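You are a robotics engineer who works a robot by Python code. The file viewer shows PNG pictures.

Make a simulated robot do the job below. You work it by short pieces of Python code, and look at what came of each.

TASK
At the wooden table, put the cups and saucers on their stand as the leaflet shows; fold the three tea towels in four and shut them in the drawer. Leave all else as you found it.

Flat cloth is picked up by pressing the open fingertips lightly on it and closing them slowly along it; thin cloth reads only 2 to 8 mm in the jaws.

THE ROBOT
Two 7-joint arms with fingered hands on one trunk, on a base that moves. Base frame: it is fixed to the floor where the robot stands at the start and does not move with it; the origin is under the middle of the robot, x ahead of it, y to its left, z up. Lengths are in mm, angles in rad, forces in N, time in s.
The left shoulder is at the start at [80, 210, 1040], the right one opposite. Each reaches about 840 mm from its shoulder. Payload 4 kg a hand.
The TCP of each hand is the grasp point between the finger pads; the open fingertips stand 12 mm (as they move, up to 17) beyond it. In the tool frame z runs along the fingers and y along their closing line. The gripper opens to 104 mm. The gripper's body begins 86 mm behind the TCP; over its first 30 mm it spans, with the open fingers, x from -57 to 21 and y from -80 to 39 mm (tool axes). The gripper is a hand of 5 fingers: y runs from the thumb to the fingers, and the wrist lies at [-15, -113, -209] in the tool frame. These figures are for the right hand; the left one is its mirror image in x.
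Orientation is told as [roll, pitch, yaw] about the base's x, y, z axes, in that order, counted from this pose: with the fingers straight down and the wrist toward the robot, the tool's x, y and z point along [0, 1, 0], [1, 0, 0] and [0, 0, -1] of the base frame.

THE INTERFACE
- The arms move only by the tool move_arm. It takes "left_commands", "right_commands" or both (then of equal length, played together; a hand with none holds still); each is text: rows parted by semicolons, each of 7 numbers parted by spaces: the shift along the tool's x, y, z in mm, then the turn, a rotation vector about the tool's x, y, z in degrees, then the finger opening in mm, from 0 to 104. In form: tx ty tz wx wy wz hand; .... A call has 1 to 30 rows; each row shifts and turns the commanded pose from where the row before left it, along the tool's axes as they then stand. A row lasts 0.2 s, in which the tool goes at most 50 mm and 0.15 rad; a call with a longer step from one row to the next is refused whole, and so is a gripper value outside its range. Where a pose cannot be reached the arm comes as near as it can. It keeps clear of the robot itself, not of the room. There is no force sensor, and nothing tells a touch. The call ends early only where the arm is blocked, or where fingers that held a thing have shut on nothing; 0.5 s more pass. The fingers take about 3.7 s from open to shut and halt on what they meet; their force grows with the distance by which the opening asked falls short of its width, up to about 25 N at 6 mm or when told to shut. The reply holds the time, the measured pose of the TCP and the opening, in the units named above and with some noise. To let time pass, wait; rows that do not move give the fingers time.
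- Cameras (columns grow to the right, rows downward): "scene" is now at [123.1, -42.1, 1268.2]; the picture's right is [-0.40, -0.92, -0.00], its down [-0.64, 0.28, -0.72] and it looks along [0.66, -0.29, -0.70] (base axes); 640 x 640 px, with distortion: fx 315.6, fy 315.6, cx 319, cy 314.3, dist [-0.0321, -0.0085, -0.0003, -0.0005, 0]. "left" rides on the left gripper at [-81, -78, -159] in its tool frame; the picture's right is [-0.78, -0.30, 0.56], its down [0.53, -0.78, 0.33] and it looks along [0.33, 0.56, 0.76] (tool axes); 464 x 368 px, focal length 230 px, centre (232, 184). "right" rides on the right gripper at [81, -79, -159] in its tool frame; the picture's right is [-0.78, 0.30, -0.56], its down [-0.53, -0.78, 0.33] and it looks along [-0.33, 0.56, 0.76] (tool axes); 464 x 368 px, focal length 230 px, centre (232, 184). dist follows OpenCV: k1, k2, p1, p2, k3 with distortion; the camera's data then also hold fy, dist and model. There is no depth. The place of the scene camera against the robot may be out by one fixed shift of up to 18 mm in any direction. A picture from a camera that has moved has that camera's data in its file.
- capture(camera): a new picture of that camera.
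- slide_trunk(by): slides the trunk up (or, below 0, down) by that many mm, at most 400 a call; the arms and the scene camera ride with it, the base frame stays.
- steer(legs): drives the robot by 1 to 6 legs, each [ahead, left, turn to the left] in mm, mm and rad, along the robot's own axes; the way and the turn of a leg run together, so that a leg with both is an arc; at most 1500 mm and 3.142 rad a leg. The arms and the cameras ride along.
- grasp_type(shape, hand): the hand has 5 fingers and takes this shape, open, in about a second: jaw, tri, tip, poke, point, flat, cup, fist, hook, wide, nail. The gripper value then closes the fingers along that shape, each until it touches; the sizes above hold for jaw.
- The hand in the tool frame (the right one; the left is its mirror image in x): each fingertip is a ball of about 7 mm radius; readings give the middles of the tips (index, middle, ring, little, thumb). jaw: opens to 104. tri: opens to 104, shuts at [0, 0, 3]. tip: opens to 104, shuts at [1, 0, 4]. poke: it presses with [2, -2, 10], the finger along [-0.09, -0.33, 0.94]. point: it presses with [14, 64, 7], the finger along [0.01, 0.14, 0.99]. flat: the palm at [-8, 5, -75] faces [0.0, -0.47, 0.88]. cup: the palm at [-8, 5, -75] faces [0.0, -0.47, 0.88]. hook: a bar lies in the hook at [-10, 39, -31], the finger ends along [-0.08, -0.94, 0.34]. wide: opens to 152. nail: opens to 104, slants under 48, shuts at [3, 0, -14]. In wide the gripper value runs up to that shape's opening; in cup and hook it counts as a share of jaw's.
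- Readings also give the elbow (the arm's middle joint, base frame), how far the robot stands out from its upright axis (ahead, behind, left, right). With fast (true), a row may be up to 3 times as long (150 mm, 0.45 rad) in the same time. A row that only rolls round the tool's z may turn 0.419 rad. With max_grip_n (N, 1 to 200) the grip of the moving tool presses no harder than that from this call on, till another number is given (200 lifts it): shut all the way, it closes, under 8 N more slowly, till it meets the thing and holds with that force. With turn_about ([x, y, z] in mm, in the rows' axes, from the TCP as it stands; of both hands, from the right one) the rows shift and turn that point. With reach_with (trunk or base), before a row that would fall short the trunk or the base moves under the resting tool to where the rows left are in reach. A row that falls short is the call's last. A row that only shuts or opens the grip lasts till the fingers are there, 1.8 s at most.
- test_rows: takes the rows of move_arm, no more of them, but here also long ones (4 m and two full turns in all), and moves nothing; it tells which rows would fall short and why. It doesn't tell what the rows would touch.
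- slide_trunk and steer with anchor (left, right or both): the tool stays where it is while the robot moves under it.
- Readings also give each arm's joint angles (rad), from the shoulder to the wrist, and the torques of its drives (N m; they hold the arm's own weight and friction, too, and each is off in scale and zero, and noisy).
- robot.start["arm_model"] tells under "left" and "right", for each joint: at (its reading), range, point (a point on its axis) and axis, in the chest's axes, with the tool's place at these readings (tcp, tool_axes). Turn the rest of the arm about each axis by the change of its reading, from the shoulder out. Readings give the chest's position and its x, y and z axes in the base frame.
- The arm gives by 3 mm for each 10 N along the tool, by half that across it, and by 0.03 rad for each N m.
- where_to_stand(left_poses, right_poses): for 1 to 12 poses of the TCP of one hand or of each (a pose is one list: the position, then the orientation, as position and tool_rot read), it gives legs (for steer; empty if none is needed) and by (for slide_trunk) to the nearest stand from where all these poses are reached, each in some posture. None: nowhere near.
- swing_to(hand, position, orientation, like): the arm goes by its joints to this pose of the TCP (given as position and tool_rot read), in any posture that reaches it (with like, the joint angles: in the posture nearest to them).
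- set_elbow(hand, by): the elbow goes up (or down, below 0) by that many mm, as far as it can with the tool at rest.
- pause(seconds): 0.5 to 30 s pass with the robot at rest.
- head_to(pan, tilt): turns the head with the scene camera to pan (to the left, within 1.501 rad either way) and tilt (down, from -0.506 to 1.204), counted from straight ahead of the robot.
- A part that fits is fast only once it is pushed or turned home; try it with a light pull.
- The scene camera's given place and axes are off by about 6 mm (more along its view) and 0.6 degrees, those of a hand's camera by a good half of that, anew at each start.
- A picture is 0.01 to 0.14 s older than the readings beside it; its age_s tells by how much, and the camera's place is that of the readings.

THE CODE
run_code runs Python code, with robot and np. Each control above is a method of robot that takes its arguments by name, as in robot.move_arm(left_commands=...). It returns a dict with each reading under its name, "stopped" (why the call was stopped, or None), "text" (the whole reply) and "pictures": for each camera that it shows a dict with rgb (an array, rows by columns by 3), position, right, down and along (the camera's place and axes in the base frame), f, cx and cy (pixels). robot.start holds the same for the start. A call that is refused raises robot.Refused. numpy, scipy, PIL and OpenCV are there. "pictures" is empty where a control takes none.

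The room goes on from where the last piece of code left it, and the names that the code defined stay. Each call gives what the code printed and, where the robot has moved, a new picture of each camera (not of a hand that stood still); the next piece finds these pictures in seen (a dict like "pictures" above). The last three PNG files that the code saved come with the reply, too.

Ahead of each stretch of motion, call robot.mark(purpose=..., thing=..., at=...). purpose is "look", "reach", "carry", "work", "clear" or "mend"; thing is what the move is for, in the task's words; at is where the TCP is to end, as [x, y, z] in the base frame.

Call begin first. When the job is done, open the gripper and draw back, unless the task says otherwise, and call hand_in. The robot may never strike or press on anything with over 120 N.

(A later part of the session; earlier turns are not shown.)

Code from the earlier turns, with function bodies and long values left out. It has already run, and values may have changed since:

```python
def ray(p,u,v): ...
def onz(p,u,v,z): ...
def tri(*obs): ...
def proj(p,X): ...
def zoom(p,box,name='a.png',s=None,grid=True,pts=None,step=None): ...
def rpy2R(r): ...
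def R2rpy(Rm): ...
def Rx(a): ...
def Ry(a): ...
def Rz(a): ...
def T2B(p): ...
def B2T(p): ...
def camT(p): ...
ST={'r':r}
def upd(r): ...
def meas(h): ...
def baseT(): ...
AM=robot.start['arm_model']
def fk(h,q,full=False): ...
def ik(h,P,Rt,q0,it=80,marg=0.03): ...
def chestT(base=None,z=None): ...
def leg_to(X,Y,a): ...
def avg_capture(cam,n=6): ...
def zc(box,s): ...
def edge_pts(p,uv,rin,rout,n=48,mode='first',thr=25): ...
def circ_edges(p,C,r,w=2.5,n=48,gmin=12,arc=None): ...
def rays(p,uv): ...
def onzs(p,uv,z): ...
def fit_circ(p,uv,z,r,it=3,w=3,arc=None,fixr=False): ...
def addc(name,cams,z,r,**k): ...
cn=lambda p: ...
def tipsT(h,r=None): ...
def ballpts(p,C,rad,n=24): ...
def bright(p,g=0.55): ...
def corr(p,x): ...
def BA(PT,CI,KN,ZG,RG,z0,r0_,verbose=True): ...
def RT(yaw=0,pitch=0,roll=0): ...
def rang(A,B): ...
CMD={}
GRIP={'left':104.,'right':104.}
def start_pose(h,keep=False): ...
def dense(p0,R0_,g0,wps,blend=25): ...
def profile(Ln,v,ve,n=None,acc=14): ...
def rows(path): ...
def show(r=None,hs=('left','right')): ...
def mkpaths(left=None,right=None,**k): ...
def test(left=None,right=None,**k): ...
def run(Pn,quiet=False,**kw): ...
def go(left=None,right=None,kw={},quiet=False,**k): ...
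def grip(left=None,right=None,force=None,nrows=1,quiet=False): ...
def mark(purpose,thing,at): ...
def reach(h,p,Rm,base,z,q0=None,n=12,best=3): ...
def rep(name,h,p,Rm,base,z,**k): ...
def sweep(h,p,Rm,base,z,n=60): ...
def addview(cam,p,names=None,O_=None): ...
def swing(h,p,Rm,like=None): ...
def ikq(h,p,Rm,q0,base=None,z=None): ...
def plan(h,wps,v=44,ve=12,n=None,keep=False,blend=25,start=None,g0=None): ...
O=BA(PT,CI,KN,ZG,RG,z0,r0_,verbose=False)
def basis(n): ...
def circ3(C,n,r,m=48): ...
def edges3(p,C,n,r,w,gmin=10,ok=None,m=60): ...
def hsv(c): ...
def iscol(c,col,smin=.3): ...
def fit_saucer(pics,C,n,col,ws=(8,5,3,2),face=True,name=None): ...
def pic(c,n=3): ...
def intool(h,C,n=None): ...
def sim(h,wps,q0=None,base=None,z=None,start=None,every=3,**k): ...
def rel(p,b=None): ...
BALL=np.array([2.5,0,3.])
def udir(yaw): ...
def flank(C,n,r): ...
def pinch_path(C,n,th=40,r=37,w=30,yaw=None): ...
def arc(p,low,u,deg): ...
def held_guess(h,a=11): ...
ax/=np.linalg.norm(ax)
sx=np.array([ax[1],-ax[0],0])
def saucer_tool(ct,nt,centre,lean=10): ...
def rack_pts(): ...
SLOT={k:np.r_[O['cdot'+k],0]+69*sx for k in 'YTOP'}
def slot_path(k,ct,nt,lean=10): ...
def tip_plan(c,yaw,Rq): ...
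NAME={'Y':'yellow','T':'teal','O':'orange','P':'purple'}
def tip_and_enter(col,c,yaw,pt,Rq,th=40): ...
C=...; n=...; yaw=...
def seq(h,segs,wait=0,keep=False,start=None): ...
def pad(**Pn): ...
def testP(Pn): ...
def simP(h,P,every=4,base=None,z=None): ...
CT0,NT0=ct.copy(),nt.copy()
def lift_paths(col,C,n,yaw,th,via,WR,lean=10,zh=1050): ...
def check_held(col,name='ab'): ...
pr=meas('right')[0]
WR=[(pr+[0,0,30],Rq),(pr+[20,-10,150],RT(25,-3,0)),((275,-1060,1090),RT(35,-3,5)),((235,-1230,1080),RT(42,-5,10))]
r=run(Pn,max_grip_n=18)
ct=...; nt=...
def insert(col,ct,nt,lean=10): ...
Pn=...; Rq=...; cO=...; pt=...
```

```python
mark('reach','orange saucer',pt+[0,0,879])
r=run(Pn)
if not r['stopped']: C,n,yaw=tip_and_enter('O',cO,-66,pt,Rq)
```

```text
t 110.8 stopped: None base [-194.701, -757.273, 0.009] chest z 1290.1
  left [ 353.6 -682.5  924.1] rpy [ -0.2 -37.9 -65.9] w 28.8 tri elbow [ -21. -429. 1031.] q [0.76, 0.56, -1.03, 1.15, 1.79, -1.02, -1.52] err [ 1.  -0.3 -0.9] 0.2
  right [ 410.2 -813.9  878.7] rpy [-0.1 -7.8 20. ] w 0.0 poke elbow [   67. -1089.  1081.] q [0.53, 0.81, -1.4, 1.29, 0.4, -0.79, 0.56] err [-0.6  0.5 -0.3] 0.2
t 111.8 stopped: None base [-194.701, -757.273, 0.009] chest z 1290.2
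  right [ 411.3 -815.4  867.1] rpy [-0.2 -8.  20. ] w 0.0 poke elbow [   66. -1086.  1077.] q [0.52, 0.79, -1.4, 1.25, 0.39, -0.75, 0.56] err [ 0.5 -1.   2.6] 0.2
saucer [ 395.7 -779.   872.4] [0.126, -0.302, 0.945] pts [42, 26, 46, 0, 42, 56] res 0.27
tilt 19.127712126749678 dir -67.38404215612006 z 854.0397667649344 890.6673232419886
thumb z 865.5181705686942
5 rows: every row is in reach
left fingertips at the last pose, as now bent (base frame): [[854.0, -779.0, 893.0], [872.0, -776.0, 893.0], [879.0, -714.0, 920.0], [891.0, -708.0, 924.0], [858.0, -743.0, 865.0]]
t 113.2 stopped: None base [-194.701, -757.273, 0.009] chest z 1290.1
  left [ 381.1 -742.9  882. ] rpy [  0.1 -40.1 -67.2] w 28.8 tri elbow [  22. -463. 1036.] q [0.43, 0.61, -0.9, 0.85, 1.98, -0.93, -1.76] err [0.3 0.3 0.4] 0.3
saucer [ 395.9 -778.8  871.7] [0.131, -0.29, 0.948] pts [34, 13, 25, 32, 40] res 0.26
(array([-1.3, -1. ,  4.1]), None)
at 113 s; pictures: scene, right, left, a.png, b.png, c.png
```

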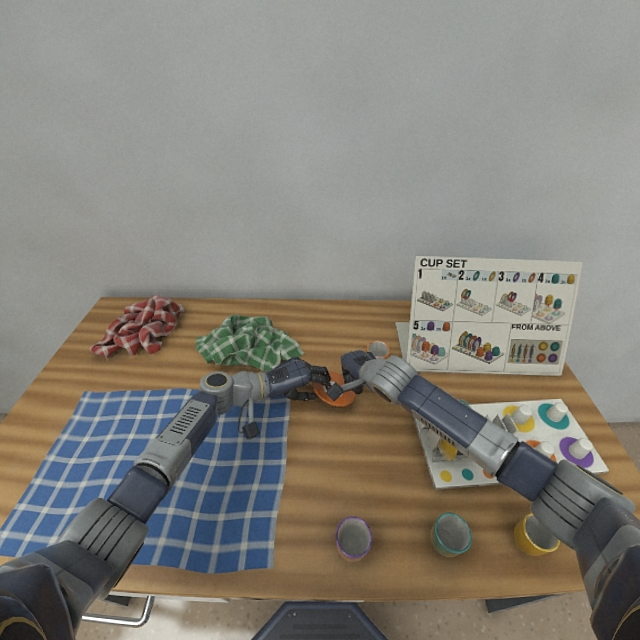

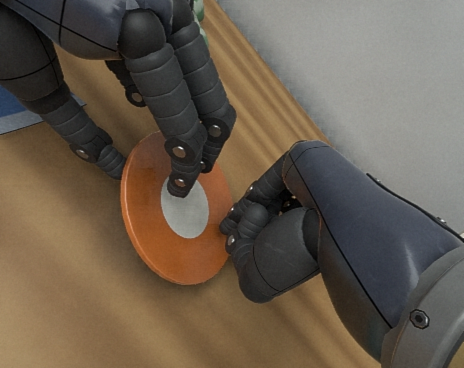

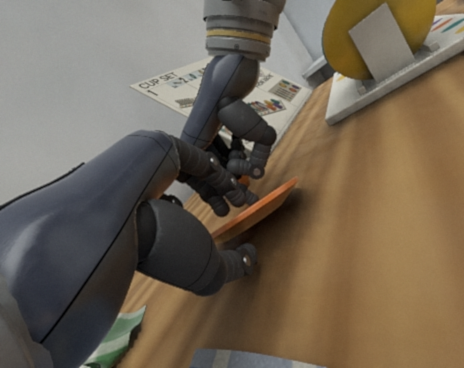

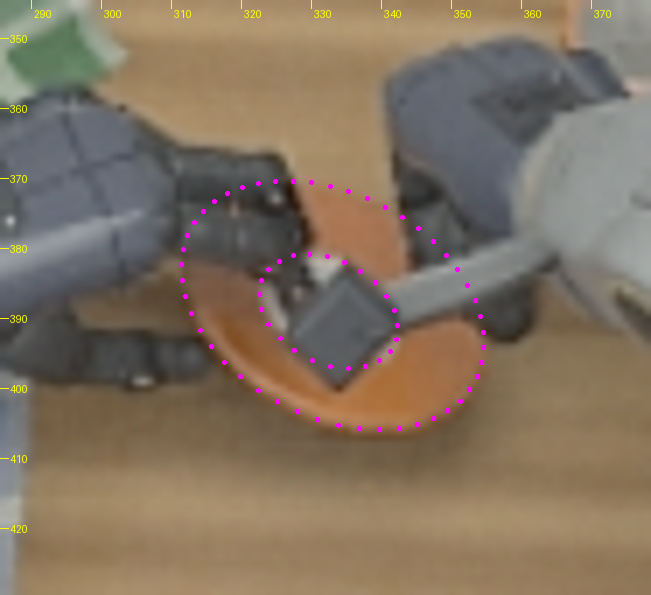

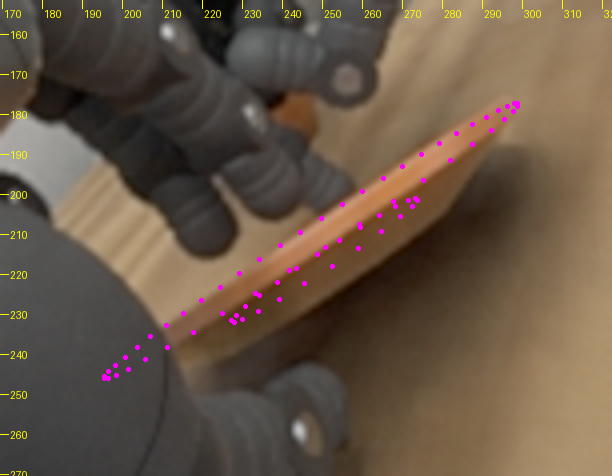

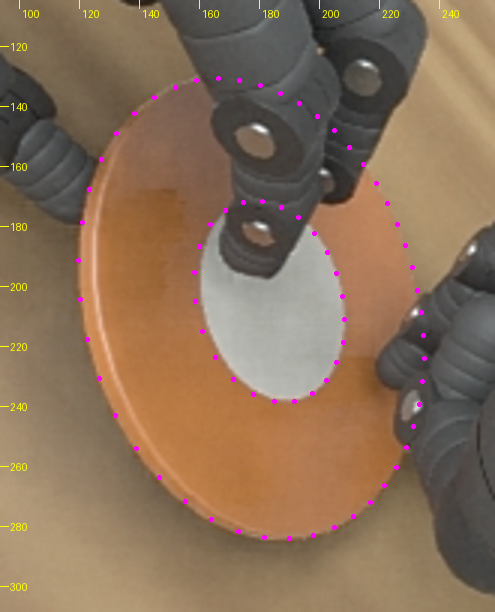

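```python
CT0=np.array([-2.8,16.3,36.8]); NT0=np.array([-.035,.955,-.29]); NT0/=np.linalg.norm(NT0)
grip(left=0,force=8,nrows=2)
B3=(-380,-1080,0); b=baseT(); sh=np.array([b[0]-B3[0],b[1]-B3[1],0])
u=udir(yaw); low=C-55.9*(np.array([0,0,1.])-n[2]*n)/np.sqrt(1-n[2]**2)-2*n; p0=meas('left')[0]; pr=meas('right')[0]
ph,Rh=saucer_tool(CT0,NT0,SLOT['O']-3*ax+[0,0,1060],10)
PL=seq('left',[([(arc(p0,low,u,10),RT(yaw,-40),0),(arc(p0,low,u,20),RT(yaw,-40),0)],dict(v=12,ve=12,blend=6)),
               ([(arc(p0,low,u,24)+[0,0,30],RT(yaw,-30),0),(ph+sh,Rh,0)],dict(v=36,ve=10,blend=15))],wait=4)
PR=seq('right',[([(pr+[0,0,30],Rq),(pr+[-15,-40,130],RT(28,-5,3)),(np.array([170,-1350,1070])+sh,RT(45,-5,8))],dict(blend=15))])
Pn=pad(left=PL,right=PR); simP('left',Pn['left']); simP('right',Pn['right'])
if testP(Pn):
    mark('carry','orange saucer',ph)
    r=run(Pn,max_grip_n=18)
    if not r['stopped']:
        r=upd(robot.steer(legs=[leg_to(*B3)])); CMD.clear(); show(); ct,nt=check_held('O')
```

```text
t 115.3 stopped: None base [-194.701, -757.273, 0.009] chest z 1290.1
  left [ 380.8 -743.2  882.3] rpy [ -0.  -40.2 -67.2] w 1.2 tri elbow [  21. -463. 1036.] q [0.43, 0.6, -0.9, 0.85, 1.98, -0.93, -1.76] err [-0.   0.   0.7] 0.3
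   tips [[-8.3, 5.5, 5.0], [9.8, 6.4, 3.8], [24.9, -6.4, -62.5], [36.1, -6.9, -66.4], [-0.2, -12.8, 2.6]]
   l 3 [ 381. -743.  882.] q [0.42, 0.62, -0.89, 0.82, 1.99, -0.93, -1.77] el [  24. -464. 1038.] m 0.79 
   l 7 [ 387. -759.  920.] q [0.43, 0.67, -0.96, 0.95, 1.89, -0.86, -1.56] el [  35. -454. 1047.] m 0.92 
   l 11 [ 406. -762.  994.] q [0.4, 1.04, -1.19, 1.11, 1.55, -0.89, -0.92] el [ 109. -426. 1132.] m 1.08 
   l 15 [ 433. -761. 1069.] q [0.16, 1.42, -1.27, 0.91, 1.47, -1.18, -0.78] el [ 170. -476. 1239.] m 0.74 
   l 18 [ 444. -761. 1099.] q [0.03, 1.55, -1.31, 0.73, 1.45, -1.31, -0.83] el [ 181. -515. 1278.] m 0.62 
   r 3 [ 399. -846.  976.] q [0.65, 1.01, -1.36, 1.44, 0.82, -0.95, 0.3] el [   75. -1131.  1128.] m 1.05 
   r 7 [ 368. -974. 1048.] q [0.97, 1.14, -1.23, 1.43, 1.45, -1.17, -0.36] el [   25. -1197.  1161.] m 0.84 
   r 11 [  355. -1027.  1070.] q [1.03, 1.19, -1.16, 1.32, 1.61, -1.32, -0.59] el [   13. -1210.  1174.] m 0.69 
   r 15 [  355. -1027.  1070.] q [1.03, 1.19, -1.16, 1.32, 1.61, -1.32, -0.59] el [   13. -1210.  1174.] m 0.69 
   r 18 [  355. -1027.  1070.] q [1.03, 1.19, -1.16, 1.32, 1.61, -1.32, -0.59] el [   13. -1210.  1174.] m 0.69 
19 rows: every row is in reach
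t 120.3 stopped: None base [-194.701, -757.273, 0.009] chest z 1289.5
  left [ 443.5 -761.2 1099.2] rpy [ 14.5  16.1 -79.9] w 0.0 tri elbow [ 182. -507. 1281.] q [0.05, 1.56, -1.34, 0.79, 1.47, -1.3, -0.8] err [-0.7 -0.4 -0.2] 0.3
  right [  355.4 -1027.8  1067.5] rpy [ 8.2 -4.8 45.2] w 0.0 poke elbow [   13. -1212.  1167.] q [1.05, 1.18, -1.14, 1.36, 1.6, -1.33, -0.57] err [ 0.1 -0.5 -2.5] 0.3
t 123.1 stopped: None base [-378.648, -1078.997, 0.014] chest z 1289.5
  left [  257.4 -1086.3  1099.4] rpy [ 14.5  16.2 -79.9] w 0.0 tri elbow [  -4. -831. 1281.] q [0.05, 1.56, -1.34, 0.8, 1.47, -1.3, -0.8] err  
  right [  169.3 -1353.1  1067. ] rpy [ 8.2 -4.9 45.2] w 0.0 poke elbow [ -172. -1536.  1167.] q [1.06, 1.18, -1.14, 1.36, 1.6, -1.33, -0.58] err  
saucer [  266.9 -1087.   1058.4] [0.113, -0.993, -0.019] pts [39, 50, 21, 25] res 0.23
[-0.7 13.7 39.8] [0.003, 0.964, -0.268] slot off 0.8 -2.0 n 0.041 -0.019
at 123 s; pictures: scene, right, left, a.png, b.png
```

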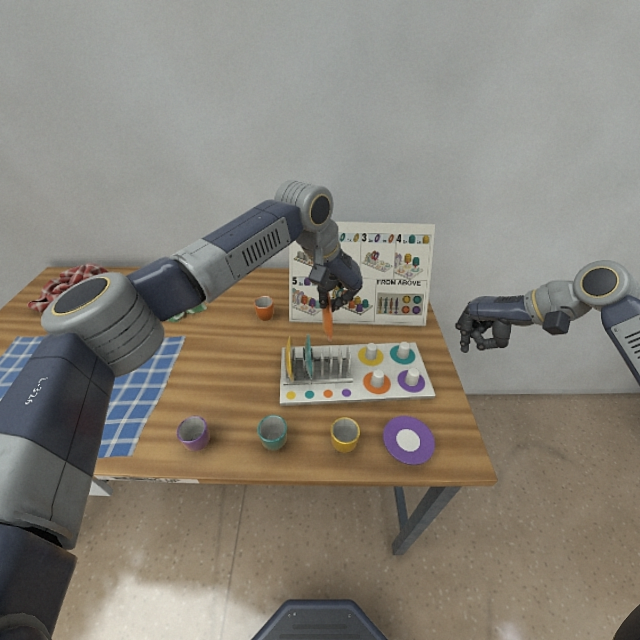

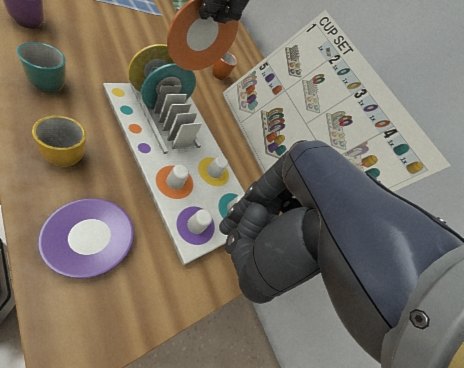

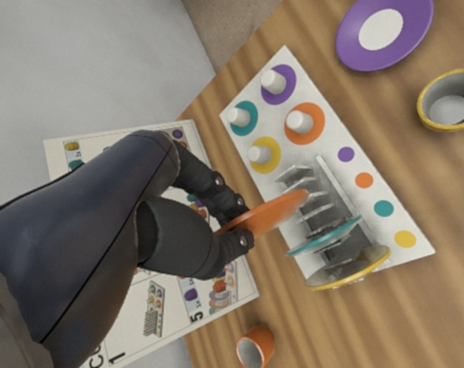

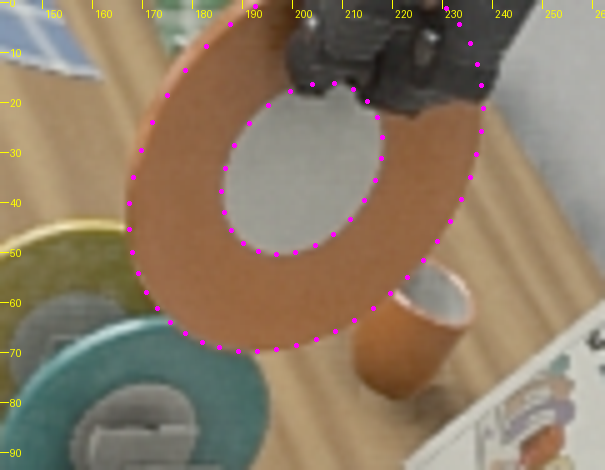

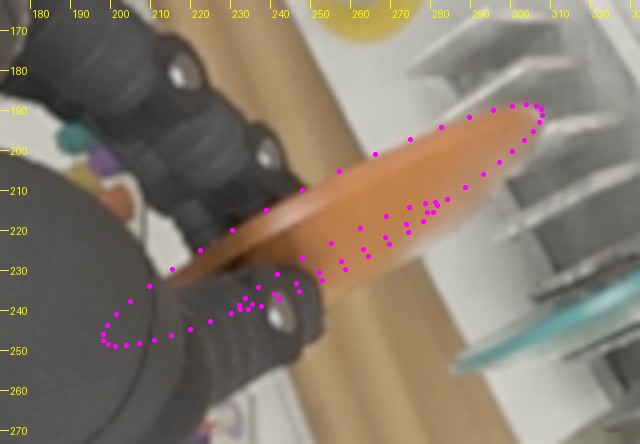

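```python
Q={c:pic(c,2) for c in ('left','right')}
offs=np.array([[fit_circ(Q[c],proj(Q[c],np.r_[O['cdot'+k],867])[0],867,10.9)[0][:2]-O['cdot'+k] for k in 'YTOP'] for c in Q]); print(offs.round(1).tolist())
if np.abs(offs).max()<2 and insert('O',ct,nt):
    mark('clear','orange saucer',meas('left')[0]+[0,0,55]); grip(left=20,nrows=2,quiet=True)
    p0,Rm0=meas('left'); cP=O['csPrim']; Rq=RT(70,-8,0); pt,pre=tip_plan(cP,-30,Rq)
    PL=seq('left',[([(p0+[0,0,52],Rm0,20)],dict(v=26,ve=20)),([(p0+[-110,-40,70],RT(-60,0),30),((20,-1200,985),RT(-35,-32),30),pre],{})])
    PR=seq('right',[([(pt+[10,-20,960],Rq),(pt+[0,0,900]-Rq@BALL,Rq),(pt+[0,0,876]-Rq@BALL,Rq)],{})],wait=6)
    Pn=pad(left=PL,right=PR); simP('left',Pn['left']); simP('right',Pn['right'])
    for i in range(0,len(Pn['left']),2): print(i,Pn['left'][i][0].round(),Pn['right'][i][0].round())
    ok=testP(Pn)
```

```text
[[[-0.1, 0.1], [-0.1, 0.2], [-0.1, 0.3], [-0.1, 0.2]], [[-0.7, 0.2], [-0.7, 0.3], [-0.8, 0.4], [-0.8, 0.4]]]
11 rows: every row is in reach
left fingertips at the last pose, as now bent (base frame): [[646.0, -1061.0, 957.0], [659.0, -1065.0, 962.0], [664.0, -1075.0, 1034.0], [674.0, -1077.0, 1040.0], [654.0, -1048.0, 965.0]]
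t 125.8 stopped: None base [-378.551, -1078.971, 0.014] chest z 1289.6
  left [  259.  -1087.6   964.7] rpy [ 11.6  15.1 -82.8] w 0.0 tri elbow [ -12. -846. 1213.] q [0.0, 1.32, -1.36, 0.65, 1.45, -1.11, -0.97] err [ 0.2  0.6 -0.6] 0.3
saucer [  266.8 -1085.8   923.5] [0.133, -0.99, -0.042] pts [31, 23, 0, 17] res 0.31
(array([-0.2,  9.9, 40.8]), array([ 0.1,  1. , -0.2])) slot off 0.8332940092032215 -0.7819179777552803 n 0.06151441147889977 -0.04195648099304446
   l 3 [  251. -1091.  1018.] q [0.02, 1.4, -1.34, 0.71, 1.46, -1.19, -0.88] el [  -9. -837. 1235.] m 0.68 
   l 7 [  157. -1125.  1033.] q [0.28, 1.3, -1.38, 1.32, 1.3, -1.05, -0.11] el [ -33. -764. 1204.] m 0.87 
   l 11 [   64. -1175.  1002.] q [0.42, 0.87, -1.61, 1.85, 0.21, -0.93, 0.78] el [-103. -751. 1097.] m 0.71 
   l 15 [    4. -1213.   936.] q [0.56, 0.33, -1.93, 1.71, -0.87, -0.88, 1.29] el [-226. -794. 1008.] m 0.64 
   l 16 [    0. -1216.   925.] q [0.57, 0.3, -1.95, 1.67, -0.96, -0.88, 1.37] el [-232. -798. 1005.] m 0.61 
   r 3 [  170. -1352.  1067.] q [1.04, 1.18, -1.14, 1.32, 1.6, -1.34, -0.6] el [ -171. -1530.  1169.] m 0.67 
   r 7 [  160. -1339.  1037.] q [1.05, 1.11, -1.17, 1.33, 1.6, -1.32, -0.75] el [ -178. -1524.  1150.] m 0.69 
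   r 11 [  127. -1292.   912.] q [1.06, 0.85, -1.31, 1.29, 1.54, -1.23, -1.21] el [ -202. -1488.  1089.] m 0.78 
   r 15 [  126. -1288.   879.] q [1.05, 0.8, -1.33, 1.22, 1.52, -1.18, -1.27] el [ -205. -1479.  1079.] m 0.82 
   r 16 [  126. -1288.   879.] q [1.05, 0.8, -1.33, 1.22, 1.52, -1.18, -1.27] el [ -205. -1479.  1079.] m 0.82 
0 [  259. -1088.   965.] [  170. -1352.  1067.]
2 [  259. -1088.  1000.] [  170. -1352.  1067.]
4 [  251. -1091.  1018.] [  170. -1352.  1067.]
6 [  209. -1106.  1025.] [  170. -1352.  1067.]
8 [  157. -1125.  1033.] [  160. -1339.  1037.]
10 [  110. -1149.  1020.] [  139. -1313.   975.]
12 [   64. -1175.  1002.] [  127. -1292.   912.]
14 [   21. -1200.   979.] [  126. -1288.   879.]
16 [    4. -1213.   936.] [  126. -1288.   879.]
17 rows: every row is in reach
at 128 s; pictures: scene, left, a.png
```

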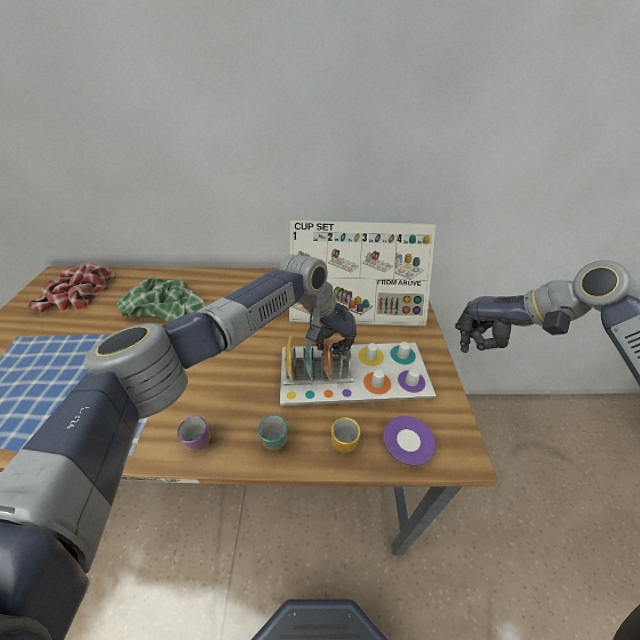

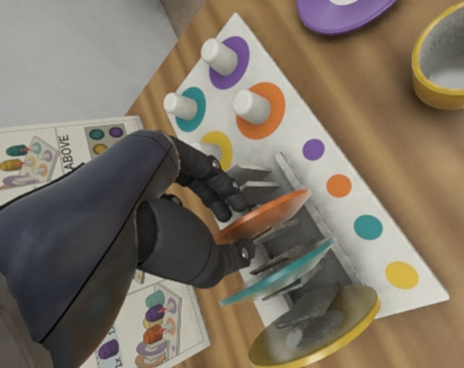

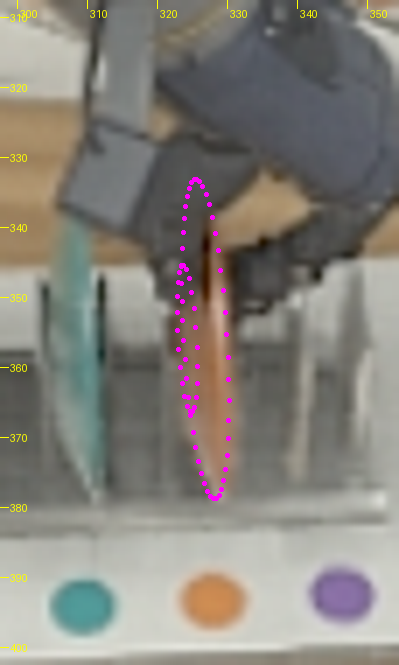

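```python
mark('reach','purple saucer',pt+[0,0,879])
r=run(Pn)
if not r['stopped']: C,n,yaw=tip_and_enter('P',cP,-30,pt,Rq)
```

```text
t 131.5 stopped: None base [-378.551, -1078.971, 0.014] chest z 1289.6
  left [    0.1 -1215.3   925.6] rpy [ -0.4 -37.9 -29.9] w 27.2 tri elbow [-241. -797. 1005.] q [0.68, 0.29, -2.04, 1.7, -0.97, -0.86, 1.35] err [-0.4  0.7  0.6] 0.4
  right [  125.3 -1287.5   879. ] rpy [ 0.1 -7.8 69.8] w 0.0 poke elbow [ -206. -1483.  1076.] q [1.06, 0.79, -1.35, 1.26, 1.5, -1.18, -1.24] err [-0.3  0.7  0. ] 0.3
t 132.6 stopped: None base [-378.551, -1078.971, 0.014] chest z 1289.6
  right [  126.7 -1288.5   867.1] rpy [-0.4 -8.2 70.4] w 0.0 poke elbow [ -206. -1479.  1072.] q [1.05, 0.78, -1.34, 1.22, 1.51, -1.17, -1.3] err [ 1.  -0.3  2.6] 0.6
saucer [   92.2 -1268.3   872.8] [0.335, -0.138, 0.932] pts [47, 52, 0, 7, 49, 60] res 0.21
tilt 21.2657337909363 dir -22.33283164761711 z 852.5497305757742 893.0412954294709
thumb z 867.3267599624145
6 rows: every row is in reach
left fingertips at the last pose, as now bent (base frame): [[425.0, -1187.0, 895.0], [436.0, -1173.0, 895.0], [398.0, -1123.0, 921.0], [401.0, -1110.0, 926.0], [403.0, -1158.0, 867.0]]
t 134.3 stopped: None base [-378.551, -1078.971, 0.014] chest z 1289.8
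  left [   56.3 -1253.7   883.3] rpy [  0.3 -39.8 -22.8] w 27.2 tri elbow [-357. -945. 1004.] q [1.12, -0.32, -1.87, 1.3, -1.7, -0.4, 1.46] err [-0.4  0.  -0.1] 0.4
saucer [   92.1 -1268.2   873. ] [0.335, -0.135, 0.933] pts [36, 8, 14, 28, 40] res 0.15
(array([-0.1,  0.3,  3. ]), None)
at 134 s; pictures: scene, right, left, a.png, b.png, c.png
```

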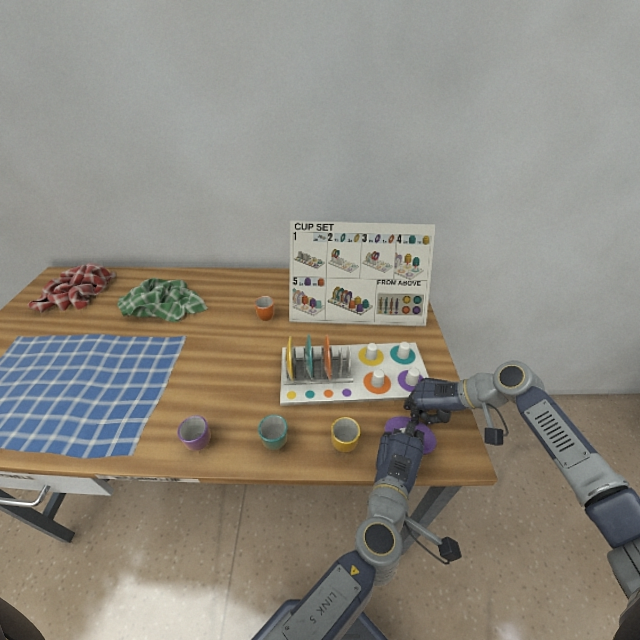

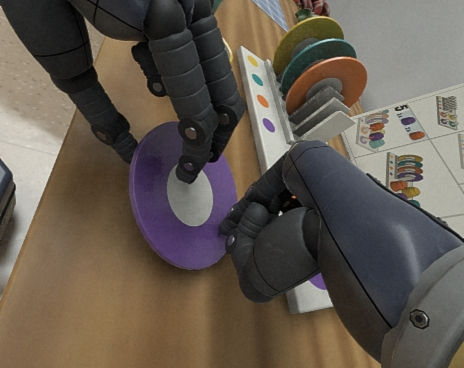

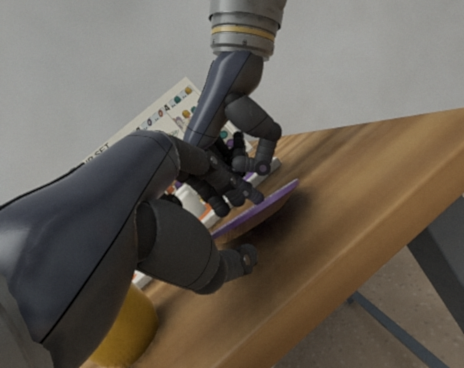

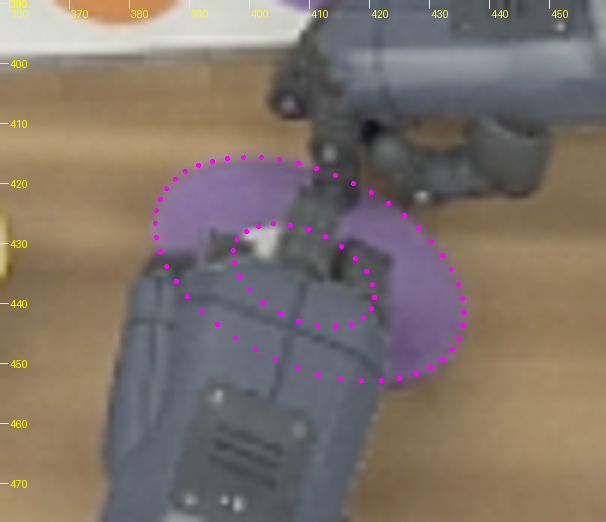

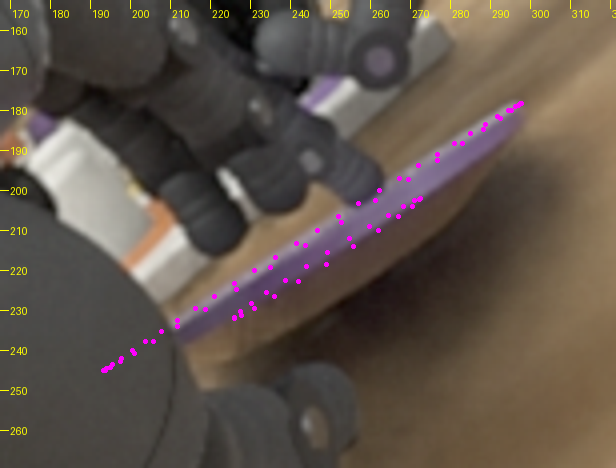

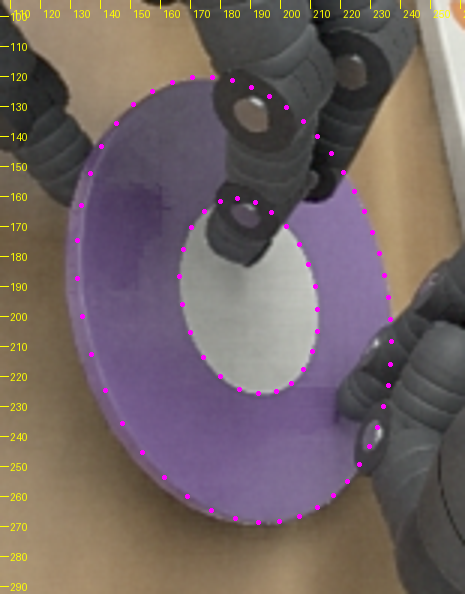

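```python
CT0=np.array([-1.8,14.5,38.5]); NT0=np.array([0,.963,-.27]); NT0/=np.linalg.norm(NT0)
grip(left=0,force=8,nrows=2)
u=udir(yaw); low=C-55.9*(np.array([0,0,1.])-n[2]*n)/np.sqrt(1-n[2]**2)-2*n; p0=meas('left')[0]; pr=meas('right')[0]
ph,Rh=saucer_tool(CT0,NT0,SLOT['P']-3*ax+[0,0,1014],10)
PL=seq('left',[([(arc(p0,low,u,10),RT(yaw,-40),0),(arc(p0,low,u,20),RT(yaw,-40),0)],dict(v=12,ve=12,blend=6)),
               ([(arc(p0,low,u,24)+[0,0,30],RT(yaw-3,-30),0),((140,-1190,1050),RT(-60,0,8),0),(ph+[-10,-8,18],Rh,0),(ph,Rh,0)],dict(v=36,ve=10,blend=15))],wait=4)
PR=seq('right',[([(pr+[0,0,30],Rq),(pr+[15,-60,120],RT(62,-6,3)),((170,-1400,1070),RT(55,-5,8))],dict(blend=15))])
Pn=pad(left=PL,right=PR); simP('left',Pn['left'],every=3)
if testP(Pn):
    mark('carry','purple saucer',ph)
    r=run(Pn,max_grip_n=18)
    if not r['stopped']: ct,nt=check_held('P')
```

```text
t 136.4 stopped: None base [-378.648, -1078.997, 0.014] chest z 1289.8
  left [   56.4 -1253.3   883.4] rpy [  0.3 -39.9 -22.8] w 0.0 tri elbow [-357. -944. 1003.] q [1.12, -0.32, -1.87, 1.3, -1.7, -0.4, 1.46] err [-0.3  0.5  0. ] 0.4
   tips [[-8.9, 8.2, 3.4], [8.3, 9.1, 4.0], [25.0, -7.0, -61.9], [35.9, -7.2, -68.5], [0.0, -8.5, 3.5]]
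   l 2 [   56. -1253.   883.] q [1.16, -0.34, -1.89, 1.27, -1.73, -0.39, 1.47] el [-357. -947. 1005.] m 0.68 
   l 5 [   66. -1257.   903.] q [1.19, -0.41, -1.85, 1.31, -1.66, -0.35, 1.33] el [-362. -965. 1012.] m 0.68 
   l 8 [   74. -1261.   935.] q [1.26, -0.52, -1.84, 1.43, -0.95, -0.39, 0.48] el [-363. -999. 1027.] m 0.61 
   l 11 [   96. -1239.   980.] q [1.64, -0.56, -2.18, 1.56, -0.33, -0.86, -0.25] el [ -307. -1016.  1029.] m 0.23 
   l 14 [  121. -1211.  1020.] q [1.78, -0.98, -1.95, 1.51, -0.41, -1.21, -0.89] el [ -267. -1108.  1116.] m 0.09 
   l 16 [  139. -1192.  1047.] q [1.84, -1.12, -1.94, 1.44, -0.56, -1.37, -1.09] el [ -247. -1128.  1153.] m 0.03 ERR 30
   l 17 [  158. -1181.  1054.] q [1.84, -1.12, -1.96, 1.41, -0.59, -1.41, -1.18] el [ -247. -1128.  1153.] m 0.03 ERR 60
   l 18 [  182. -1171.  1058.] q [1.84, -1.12, -1.97, 1.38, -0.62, -1.42, -1.28] el [ -247. -1128.  1153.] m 0.03 ERR 91
   l 19 [  205. -1160.  1063.] q [1.84, -1.12, -1.97, 1.36, -0.65, -1.44, -1.39] el [ -247. -1128.  1153.] m 0.03 ERR 119
   l 20 [  229. -1149.  1068.] q [1.84, -1.12, -1.98, 1.33, -0.69, -1.45, -1.5] el [ -247. -1127.  1153.] m 0.03 ERR 146
   l 21 [  247. -1140.  1070.] q [1.84, -1.12, -1.98, 1.31, -0.72, -1.45, -1.59] el [ -247. -1127.  1153.] m 0.03 ERR 166
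   l 22 [  258. -1133.  1062.] q [1.84, -1.12, -1.96, 1.3, -0.73, -1.43, -1.63] el [ -247. -1128.  1153.] m 0.03 ERR 174
   l 23 [  262. -1130.  1054.] q [1.84, -1.12, -1.94, 1.29, -0.73, -1.41, -1.64] el [ -247. -1128.  1153.] m 0.03 ERR 176
24 rows: left hand would fall short: row 17, 18, 19, 20, 21, 22, 23 (row 17: joint 1, 2 at its end (1 is at the shoulder); short by 10.0 mm and 0.052 rad; another posture of the arm reaches the last pose; with reach_with the robot looks for a place from which the rows are in reach)
left fingertips at the last pose, as now bent (base frame): [[636.0, -1105.0, 1047.0], [652.0, -1109.0, 1051.0], [654.0, -1112.0, 1121.0], [663.0, -1115.0, 1129.0], [647.0, -1091.0, 1054.0]]
right fingertips at the last pose, as now bent (base frame): [[478.0, -1342.0, 1069.0], [490.0, -1357.0, 1113.0], [498.0, -1372.0, 1118.0], [505.0, -1383.0, 1123.0], [481.0, -1344.0, 1109.0]]
at 136 s; pictures: scene, left
```

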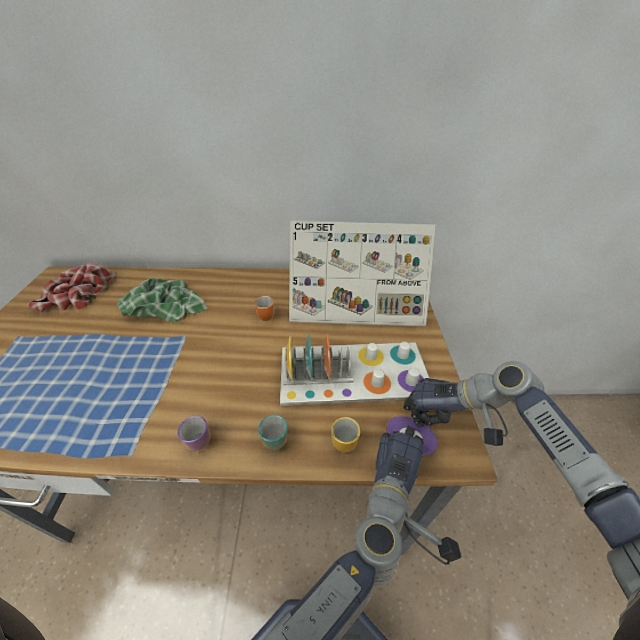

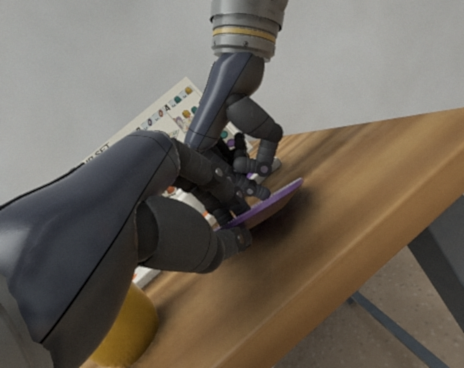

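```python
def endq(h,P,base=None,z=None):
    q=np.array(ST['r'][h+'_joint angles'],float); rg=np.array(AM[h]['range']); mm=9; em=0; dq=0; ez=9999
    for p,Rm,g in P[1:]:
        q2,e1,e2,el=ikq(h,p,Rm,q,base,z); dq=max(dq,np.abs(q2-q).max()); q=q2; mm=min(mm,(q-rg[:,0]).min(),(rg[:,1]-q).min()); em=max(em,e1); ez=min(ez,el[2])
    return np.round(q,2).tolist(),round(mm,2),round(em,1),round(dq,2),round(ez)
cands={}
for y1,via in [(-35,[((75,-1200,975),RT(-50,-36),0),((130,-1150,1040),RT(-68,-10,5),0)]),(-40,[((60,-1200,965),RT(-55,-40),0),((130,-1150,1040),RT(-70,-12,5),0)]),(-35,[((110,-1220,975),RT(-55,-36),0),((170,-1160,1040),RT(-70,-10,5),0)]),(-45,[((90,-1215,970),RT(-65,-38),0),((170,-1160,1045),RT(-76,-10,5),0)])]:
    PL=seq('left',[([(arc(p0,low,u,10),RT(yaw,-40),0),(arc(p0,low,u,20),RT(yaw,-40),0)],dict(v=12,ve=12,blend=6)),
               ([(arc(p0,low,u,22)+[0,8,22],RT(y1,-40),0)]+via+[(ph+[-10,-8,18],Rh,0),(ph,Rh,0)],dict(v=32,ve=10,blend=15))],wait=4)
    cands[len(cands)]=PL; print(endq('left',PL)); testP(pad(left=PL,right=PR))
```

```text
([1.84, -1.12, -1.94, 1.29, -0.73, -1.41, -1.64], np.float64(0.03), np.float64(176.1), np.float64(0.5), 990)
26 rows: left hand would fall short: row 18, 19, 20, 21, 22, 23, 24, 25 (row 18: joint 1, 2 at its end (1 is at the shoulder); short by 17.0 mm and 0.087 rad; another posture of the arm reaches the last pose; with reach_with the robot looks for a place from which the rows are in reach)
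left fingertips at the last pose, as now bent (base frame): [[636.0, -1105.0, 1048.0], [653.0, -1109.0, 1051.0], [654.0, -1112.0, 1121.0], [663.0, -1115.0, 1129.0], [647.0, -1091.0, 1054.0]]
right fingertips at the last pose, as now bent (base frame): [[478.0, -1342.0, 1069.0], [490.0, -1357.0, 1113.0], [498.0, -1372.0, 1118.0], [505.0, -1383.0, 1123.0], [481.0, -1344.0, 1109.0]]
([1.84, -1.12, -1.94, 1.29, -0.73, -1.41, -1.64], np.float64(0.03), np.float64(176.1), np.float64(0.53), 989)
27 rows: left hand would fall short: row 18, 19, 20, 21, 22, 23, 24, 25, 26, 27 (row 18: joint 1 at its end (1 is at the shoulder); short by 8.0 mm and 0.035 rad; another posture of the arm reaches the last pose; with reach_with the robot looks for a place from which the rows are in reach)
left fingertips at the last pose, as now bent (base frame): [[636.0, -1105.0, 1047.0], [653.0, -1109.0, 1051.0], [654.0, -1112.0, 1121.0], [663.0, -1115.0, 1129.0], [647.0, -1091.0, 1054.0]]
right fingertips at the last pose, as now bent (base frame): [[478.0, -1342.0, 1069.0], [490.0, -1357.0, 1113.0], [498.0, -1372.0, 1118.0], [505.0, -1383.0, 1123.0], [481.0, -1344.0, 1109.0]]
([1.84, -1.12, -1.94, 1.29, -0.73, -1.41, -1.64], np.float64(0.03), np.float64(176.1), np.float64(0.54), 992)
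27 rows: left hand would fall short: row 17, 18, 19, 20, 21, 22, 23, 24, 25, 26, 27 (row 17: joint 1 at its end (1 is at the shoulder); short by 17.0 mm and 0.087 rad; another posture of the arm reaches the last pose; with reach_with the robot looks for a place from which the rows are in reach)
left fingertips at the last pose, as now bent (base frame): [[636.0, -1105.0, 1047.0], [653.0, -1109.0, 1051.0], [654.0, -1112.0, 1121.0], [663.0, -1115.0, 1129.0], [647.0, -1090.0, 1054.0]]
right fingertips at the last pose, as now bent (base frame): [[478.0, -1342.0, 1069.0], [490.0, -1357.0, 1113.0], [498.0, -1372.0, 1118.0], [505.0, -1383.0, 1123.0], [481.0, -1344.0, 1109.0]]
([1.84, -1.12, -1.94, 1.29, -0.73, -1.41, -1.64], np.float64(0.03), np.float64(176.1), np.float64(0.59), 991)
28 rows: left hand would fall short: row 13, 19, 20, 21, 22, 23, 24, 25, 26, 27, 28 (row 13: joint 1, 3 at its end (1 is at the shoulder); short by 14.0 mm and 0.087 rad; another posture of the arm reaches the last pose; with reach_with the robot looks for a place from which the rows are in reach)
left fingertips at the last pose, as now bent (base frame): [[636.0, -1105.0, 1047.0], [653.0, -1109.0, 1051.0], [654.0, -1112.0, 1121.0], [663.0, -1115.0, 1129.0], [647.0, -1091.0, 1054.0]]
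right fingertips at the last pose, as now bent (base frame): [[478.0, -1342.0, 1069.0], [490.0, -1357.0, 1113.0], [498.0, -1372.0, 1118.0], [505.0, -1383.0, 1123.0], [481.0, -1344.0, 1109.0]]
at 136 s; pictures: scene
```

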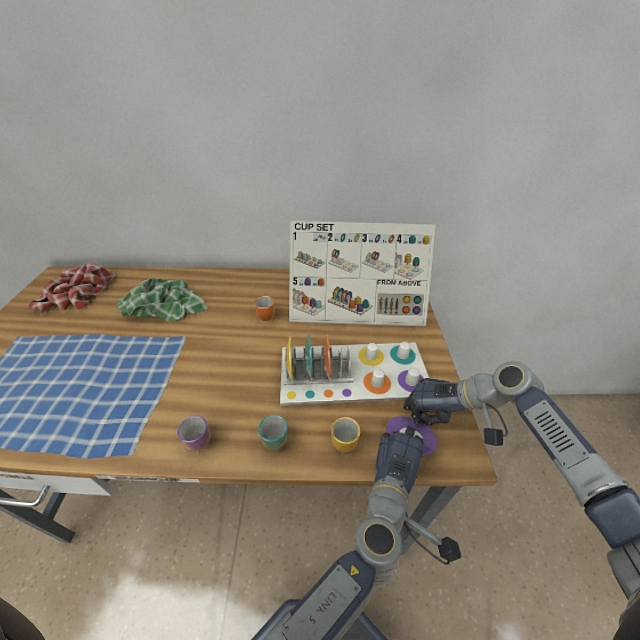

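```python
for via in [[((5,-1218,945),RT(-30,-39),0),((0,-1195,990),RT(-36,-33),0),((90,-1150,1050),RT(-58,-8,4),0)],
            [((-10,-1210,945),RT(-32,-39),0),((-10,-1180,990),RT(-40,-33),0),((90,-1140,1055),RT(-60,-8,4),0)],
            [((10,-1215,940),RT(-36,-39),0),((20,-1190,990),RT(-44,-33),0),((100,-1145,1055),RT(-62,-8,4),0)]]:
    PL=seq('left',[([(arc(p0,low,u,10),RT(yaw,-40),0),(arc(p0,low,u,17),RT(yaw,-40),0)],dict(v=12,ve=12,blend=6)),
               ([(arc(p0,low,u,17)+[-12,8,18],RT(yaw-2,-40),0)]+via+[(ph+[-20,-5,18],Rh,0),(ph,Rh,0)],dict(v=36,ve=10,blend=15))],wait=4)
    cands[len(cands)]=PL; print(len(cands)-1,endq('left',PL)); testP(pad(left=PL,right=PR))
```

```text
4 ([-0.2, 1.37, -0.83, 0.54, 0.99, -1.35, -0.96], np.float64(0.5), np.float64(0.1), np.float64(0.44), 990)
25 rows: every row is in reach
5 ([-0.26, 1.33, -0.55, 0.54, 0.74, -1.41, -1.01], np.float64(0.46), np.float64(0.1), np.float64(0.48), 989)
25 rows: every row is in reach
6 ([-0.23, 1.35, -0.68, 0.54, 0.85, -1.38, -0.99], np.float64(0.5), np.float64(0.1), np.float64(0.51), 989)
25 rows: every row is in reach
at 136 s; pictures: scene
```

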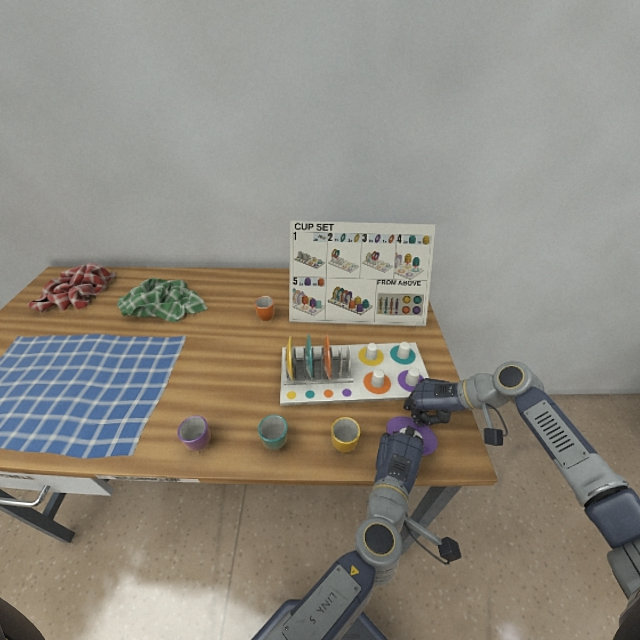

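```python
PL=cands[4]; dmin=[]
orim=circ3(SLOT['O']-5*ax+[0,0,922.5],ax,55.9)
for p,Rm,g in PL[8:]:
    rim=circ3(p+Rm@CT0,Rm@NT0,55.9)
    dc=np.hypot(np.maximum(np.hypot(rim[:,0]-82,rim[:,1]+1125)-29,0),np.maximum(rim[:,2]-911,0)).min()
    do=np.linalg.norm(rim[:,None]-orim[None],axis=2).min(); dmin.append((round(dc),round(do),round(rim[:,2].min())))
print(dmin)
if min(d[0] for d in dmin)>12 and min(d[1] for d in dmin)>20:
    mark('carry','purple saucer',ph)
    r=run(pad(left=PL,right=PR),max_grip_n=18)
    if not r['stopped']: ct,nt=check_held('P')
```

```text
[(62, 157, 867), (51, 159, 880), (41, 168, 889), (43, 170, 910), (51, 165, 930), (53, 150, 936), (57, 135, 942), (60, 122, 948), (62, 109, 955), (65, 97, 962), (69, 82, 964), (75, 68, 966), (84, 59, 968), (96, 54, 970), (112, 50, 973), (126, 47, 974), (131, 44, 965), (134, 43, 958)]
t 142.1 stopped: None base [-378.551, -1078.971, 0.014] chest z 1289.7
  left [  260.8 -1129.3  1055. ] rpy [ 13.2  15.3 -82. ] w 0.0 tri elbow [ -16. -905. 1203.] q [-0.18, 1.33, -0.74, 0.64, 0.9, -1.4, -0.94] err [-1.2  0.5  0.6] 0.4
  right [  170.3 -1401.2  1068.3] rpy [ 8.1 -5.1 54.9] w 0.0 poke elbow [ -162. -1538.  1182.] q [1.03, 1.24, -1.1, 1.12, 1.73, -1.48, -0.9] err [ 0.3 -1.2 -1.7] 0.2
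saucer [  263.5 -1136.6  1014.9] [-0.084, -0.996, 0.036] pts [44, 46, 7, 2] res 0.01
[-6.7 18.  36.1] [-0.15, 0.93, -0.334] slot off -6.1 -6.3 n -0.155 0.036
at 142 s; pictures: scene, right, left, a.png, b.png
```

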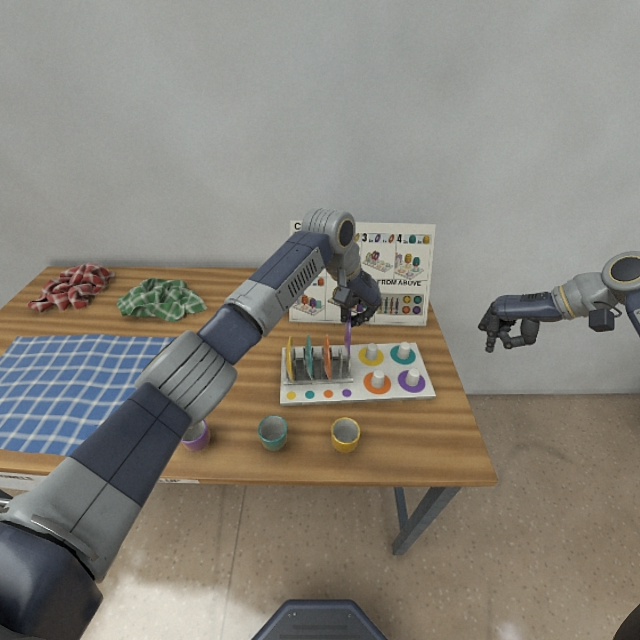

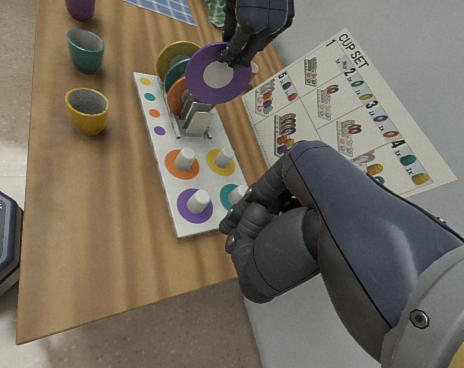

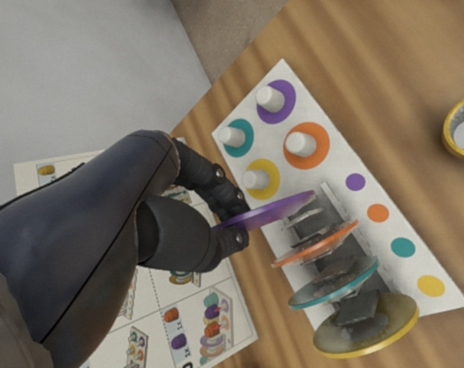

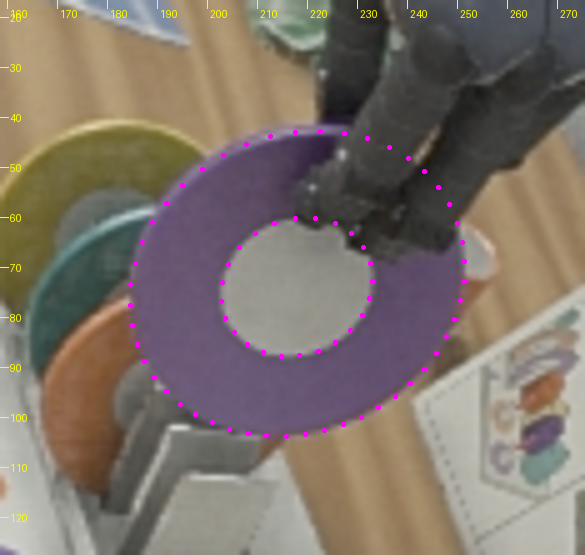

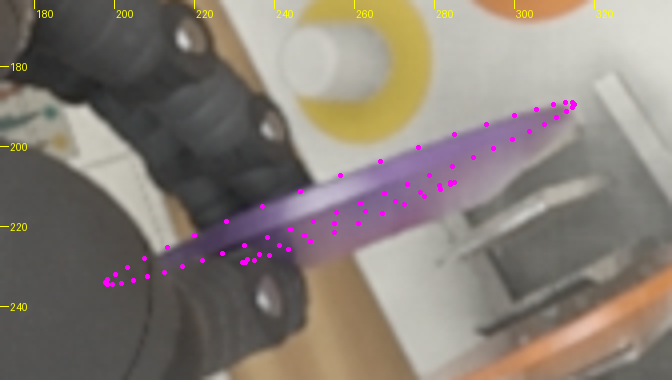

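```python
if insert('P',ct,nt):
    mark('clear','purple saucer',meas('left')[0]+[0,0,55]); grip(left=20,nrows=2,quiet=True)
Q={c:pic(c,3) for c in ('scene','left','right')}
zoom(bright(Q['scene'],.8),(165,400,375,465),'a.png',s=6); zoom(bright(Q['right'],.8),(40,0,140,150),'b.png',s=7)
```

```text
11 rows: every row is in reach
left fingertips at the last pose, as now bent (base frame): [[639.0, -1106.0, 957.0], [654.0, -1109.0, 960.0], [649.0, -1116.0, 1032.0], [659.0, -1116.0, 1041.0], [647.0, -1093.0, 964.0]]
t 144.7 stopped: None base [-378.551, -1078.971, 0.014] chest z 1289.7
  left [  262.9 -1130.    963. ] rpy [ 19.2  16.  -71.6] w 0.0 tri elbow [ -34. -899. 1155.] q [-0.18, 1.15, -0.86, 0.7, 0.74, -1.17, -0.73] err [ 0.8 -0.  -0.8] 0.3
saucer [  267.5 -1137.5   923.8] [0.051, -0.999, 0.012] pts [1, 11, 0, 13] res 0.19
(array([-9.8, 19.1, 34. ]), array([-0.2,  0.9, -0.3])) slot off -2.2124720950798182 -7.519397469812266 n -0.02124445247549142 0.011773887676855766
at 146 s; pictures: scene, left, a.png, b.png
```

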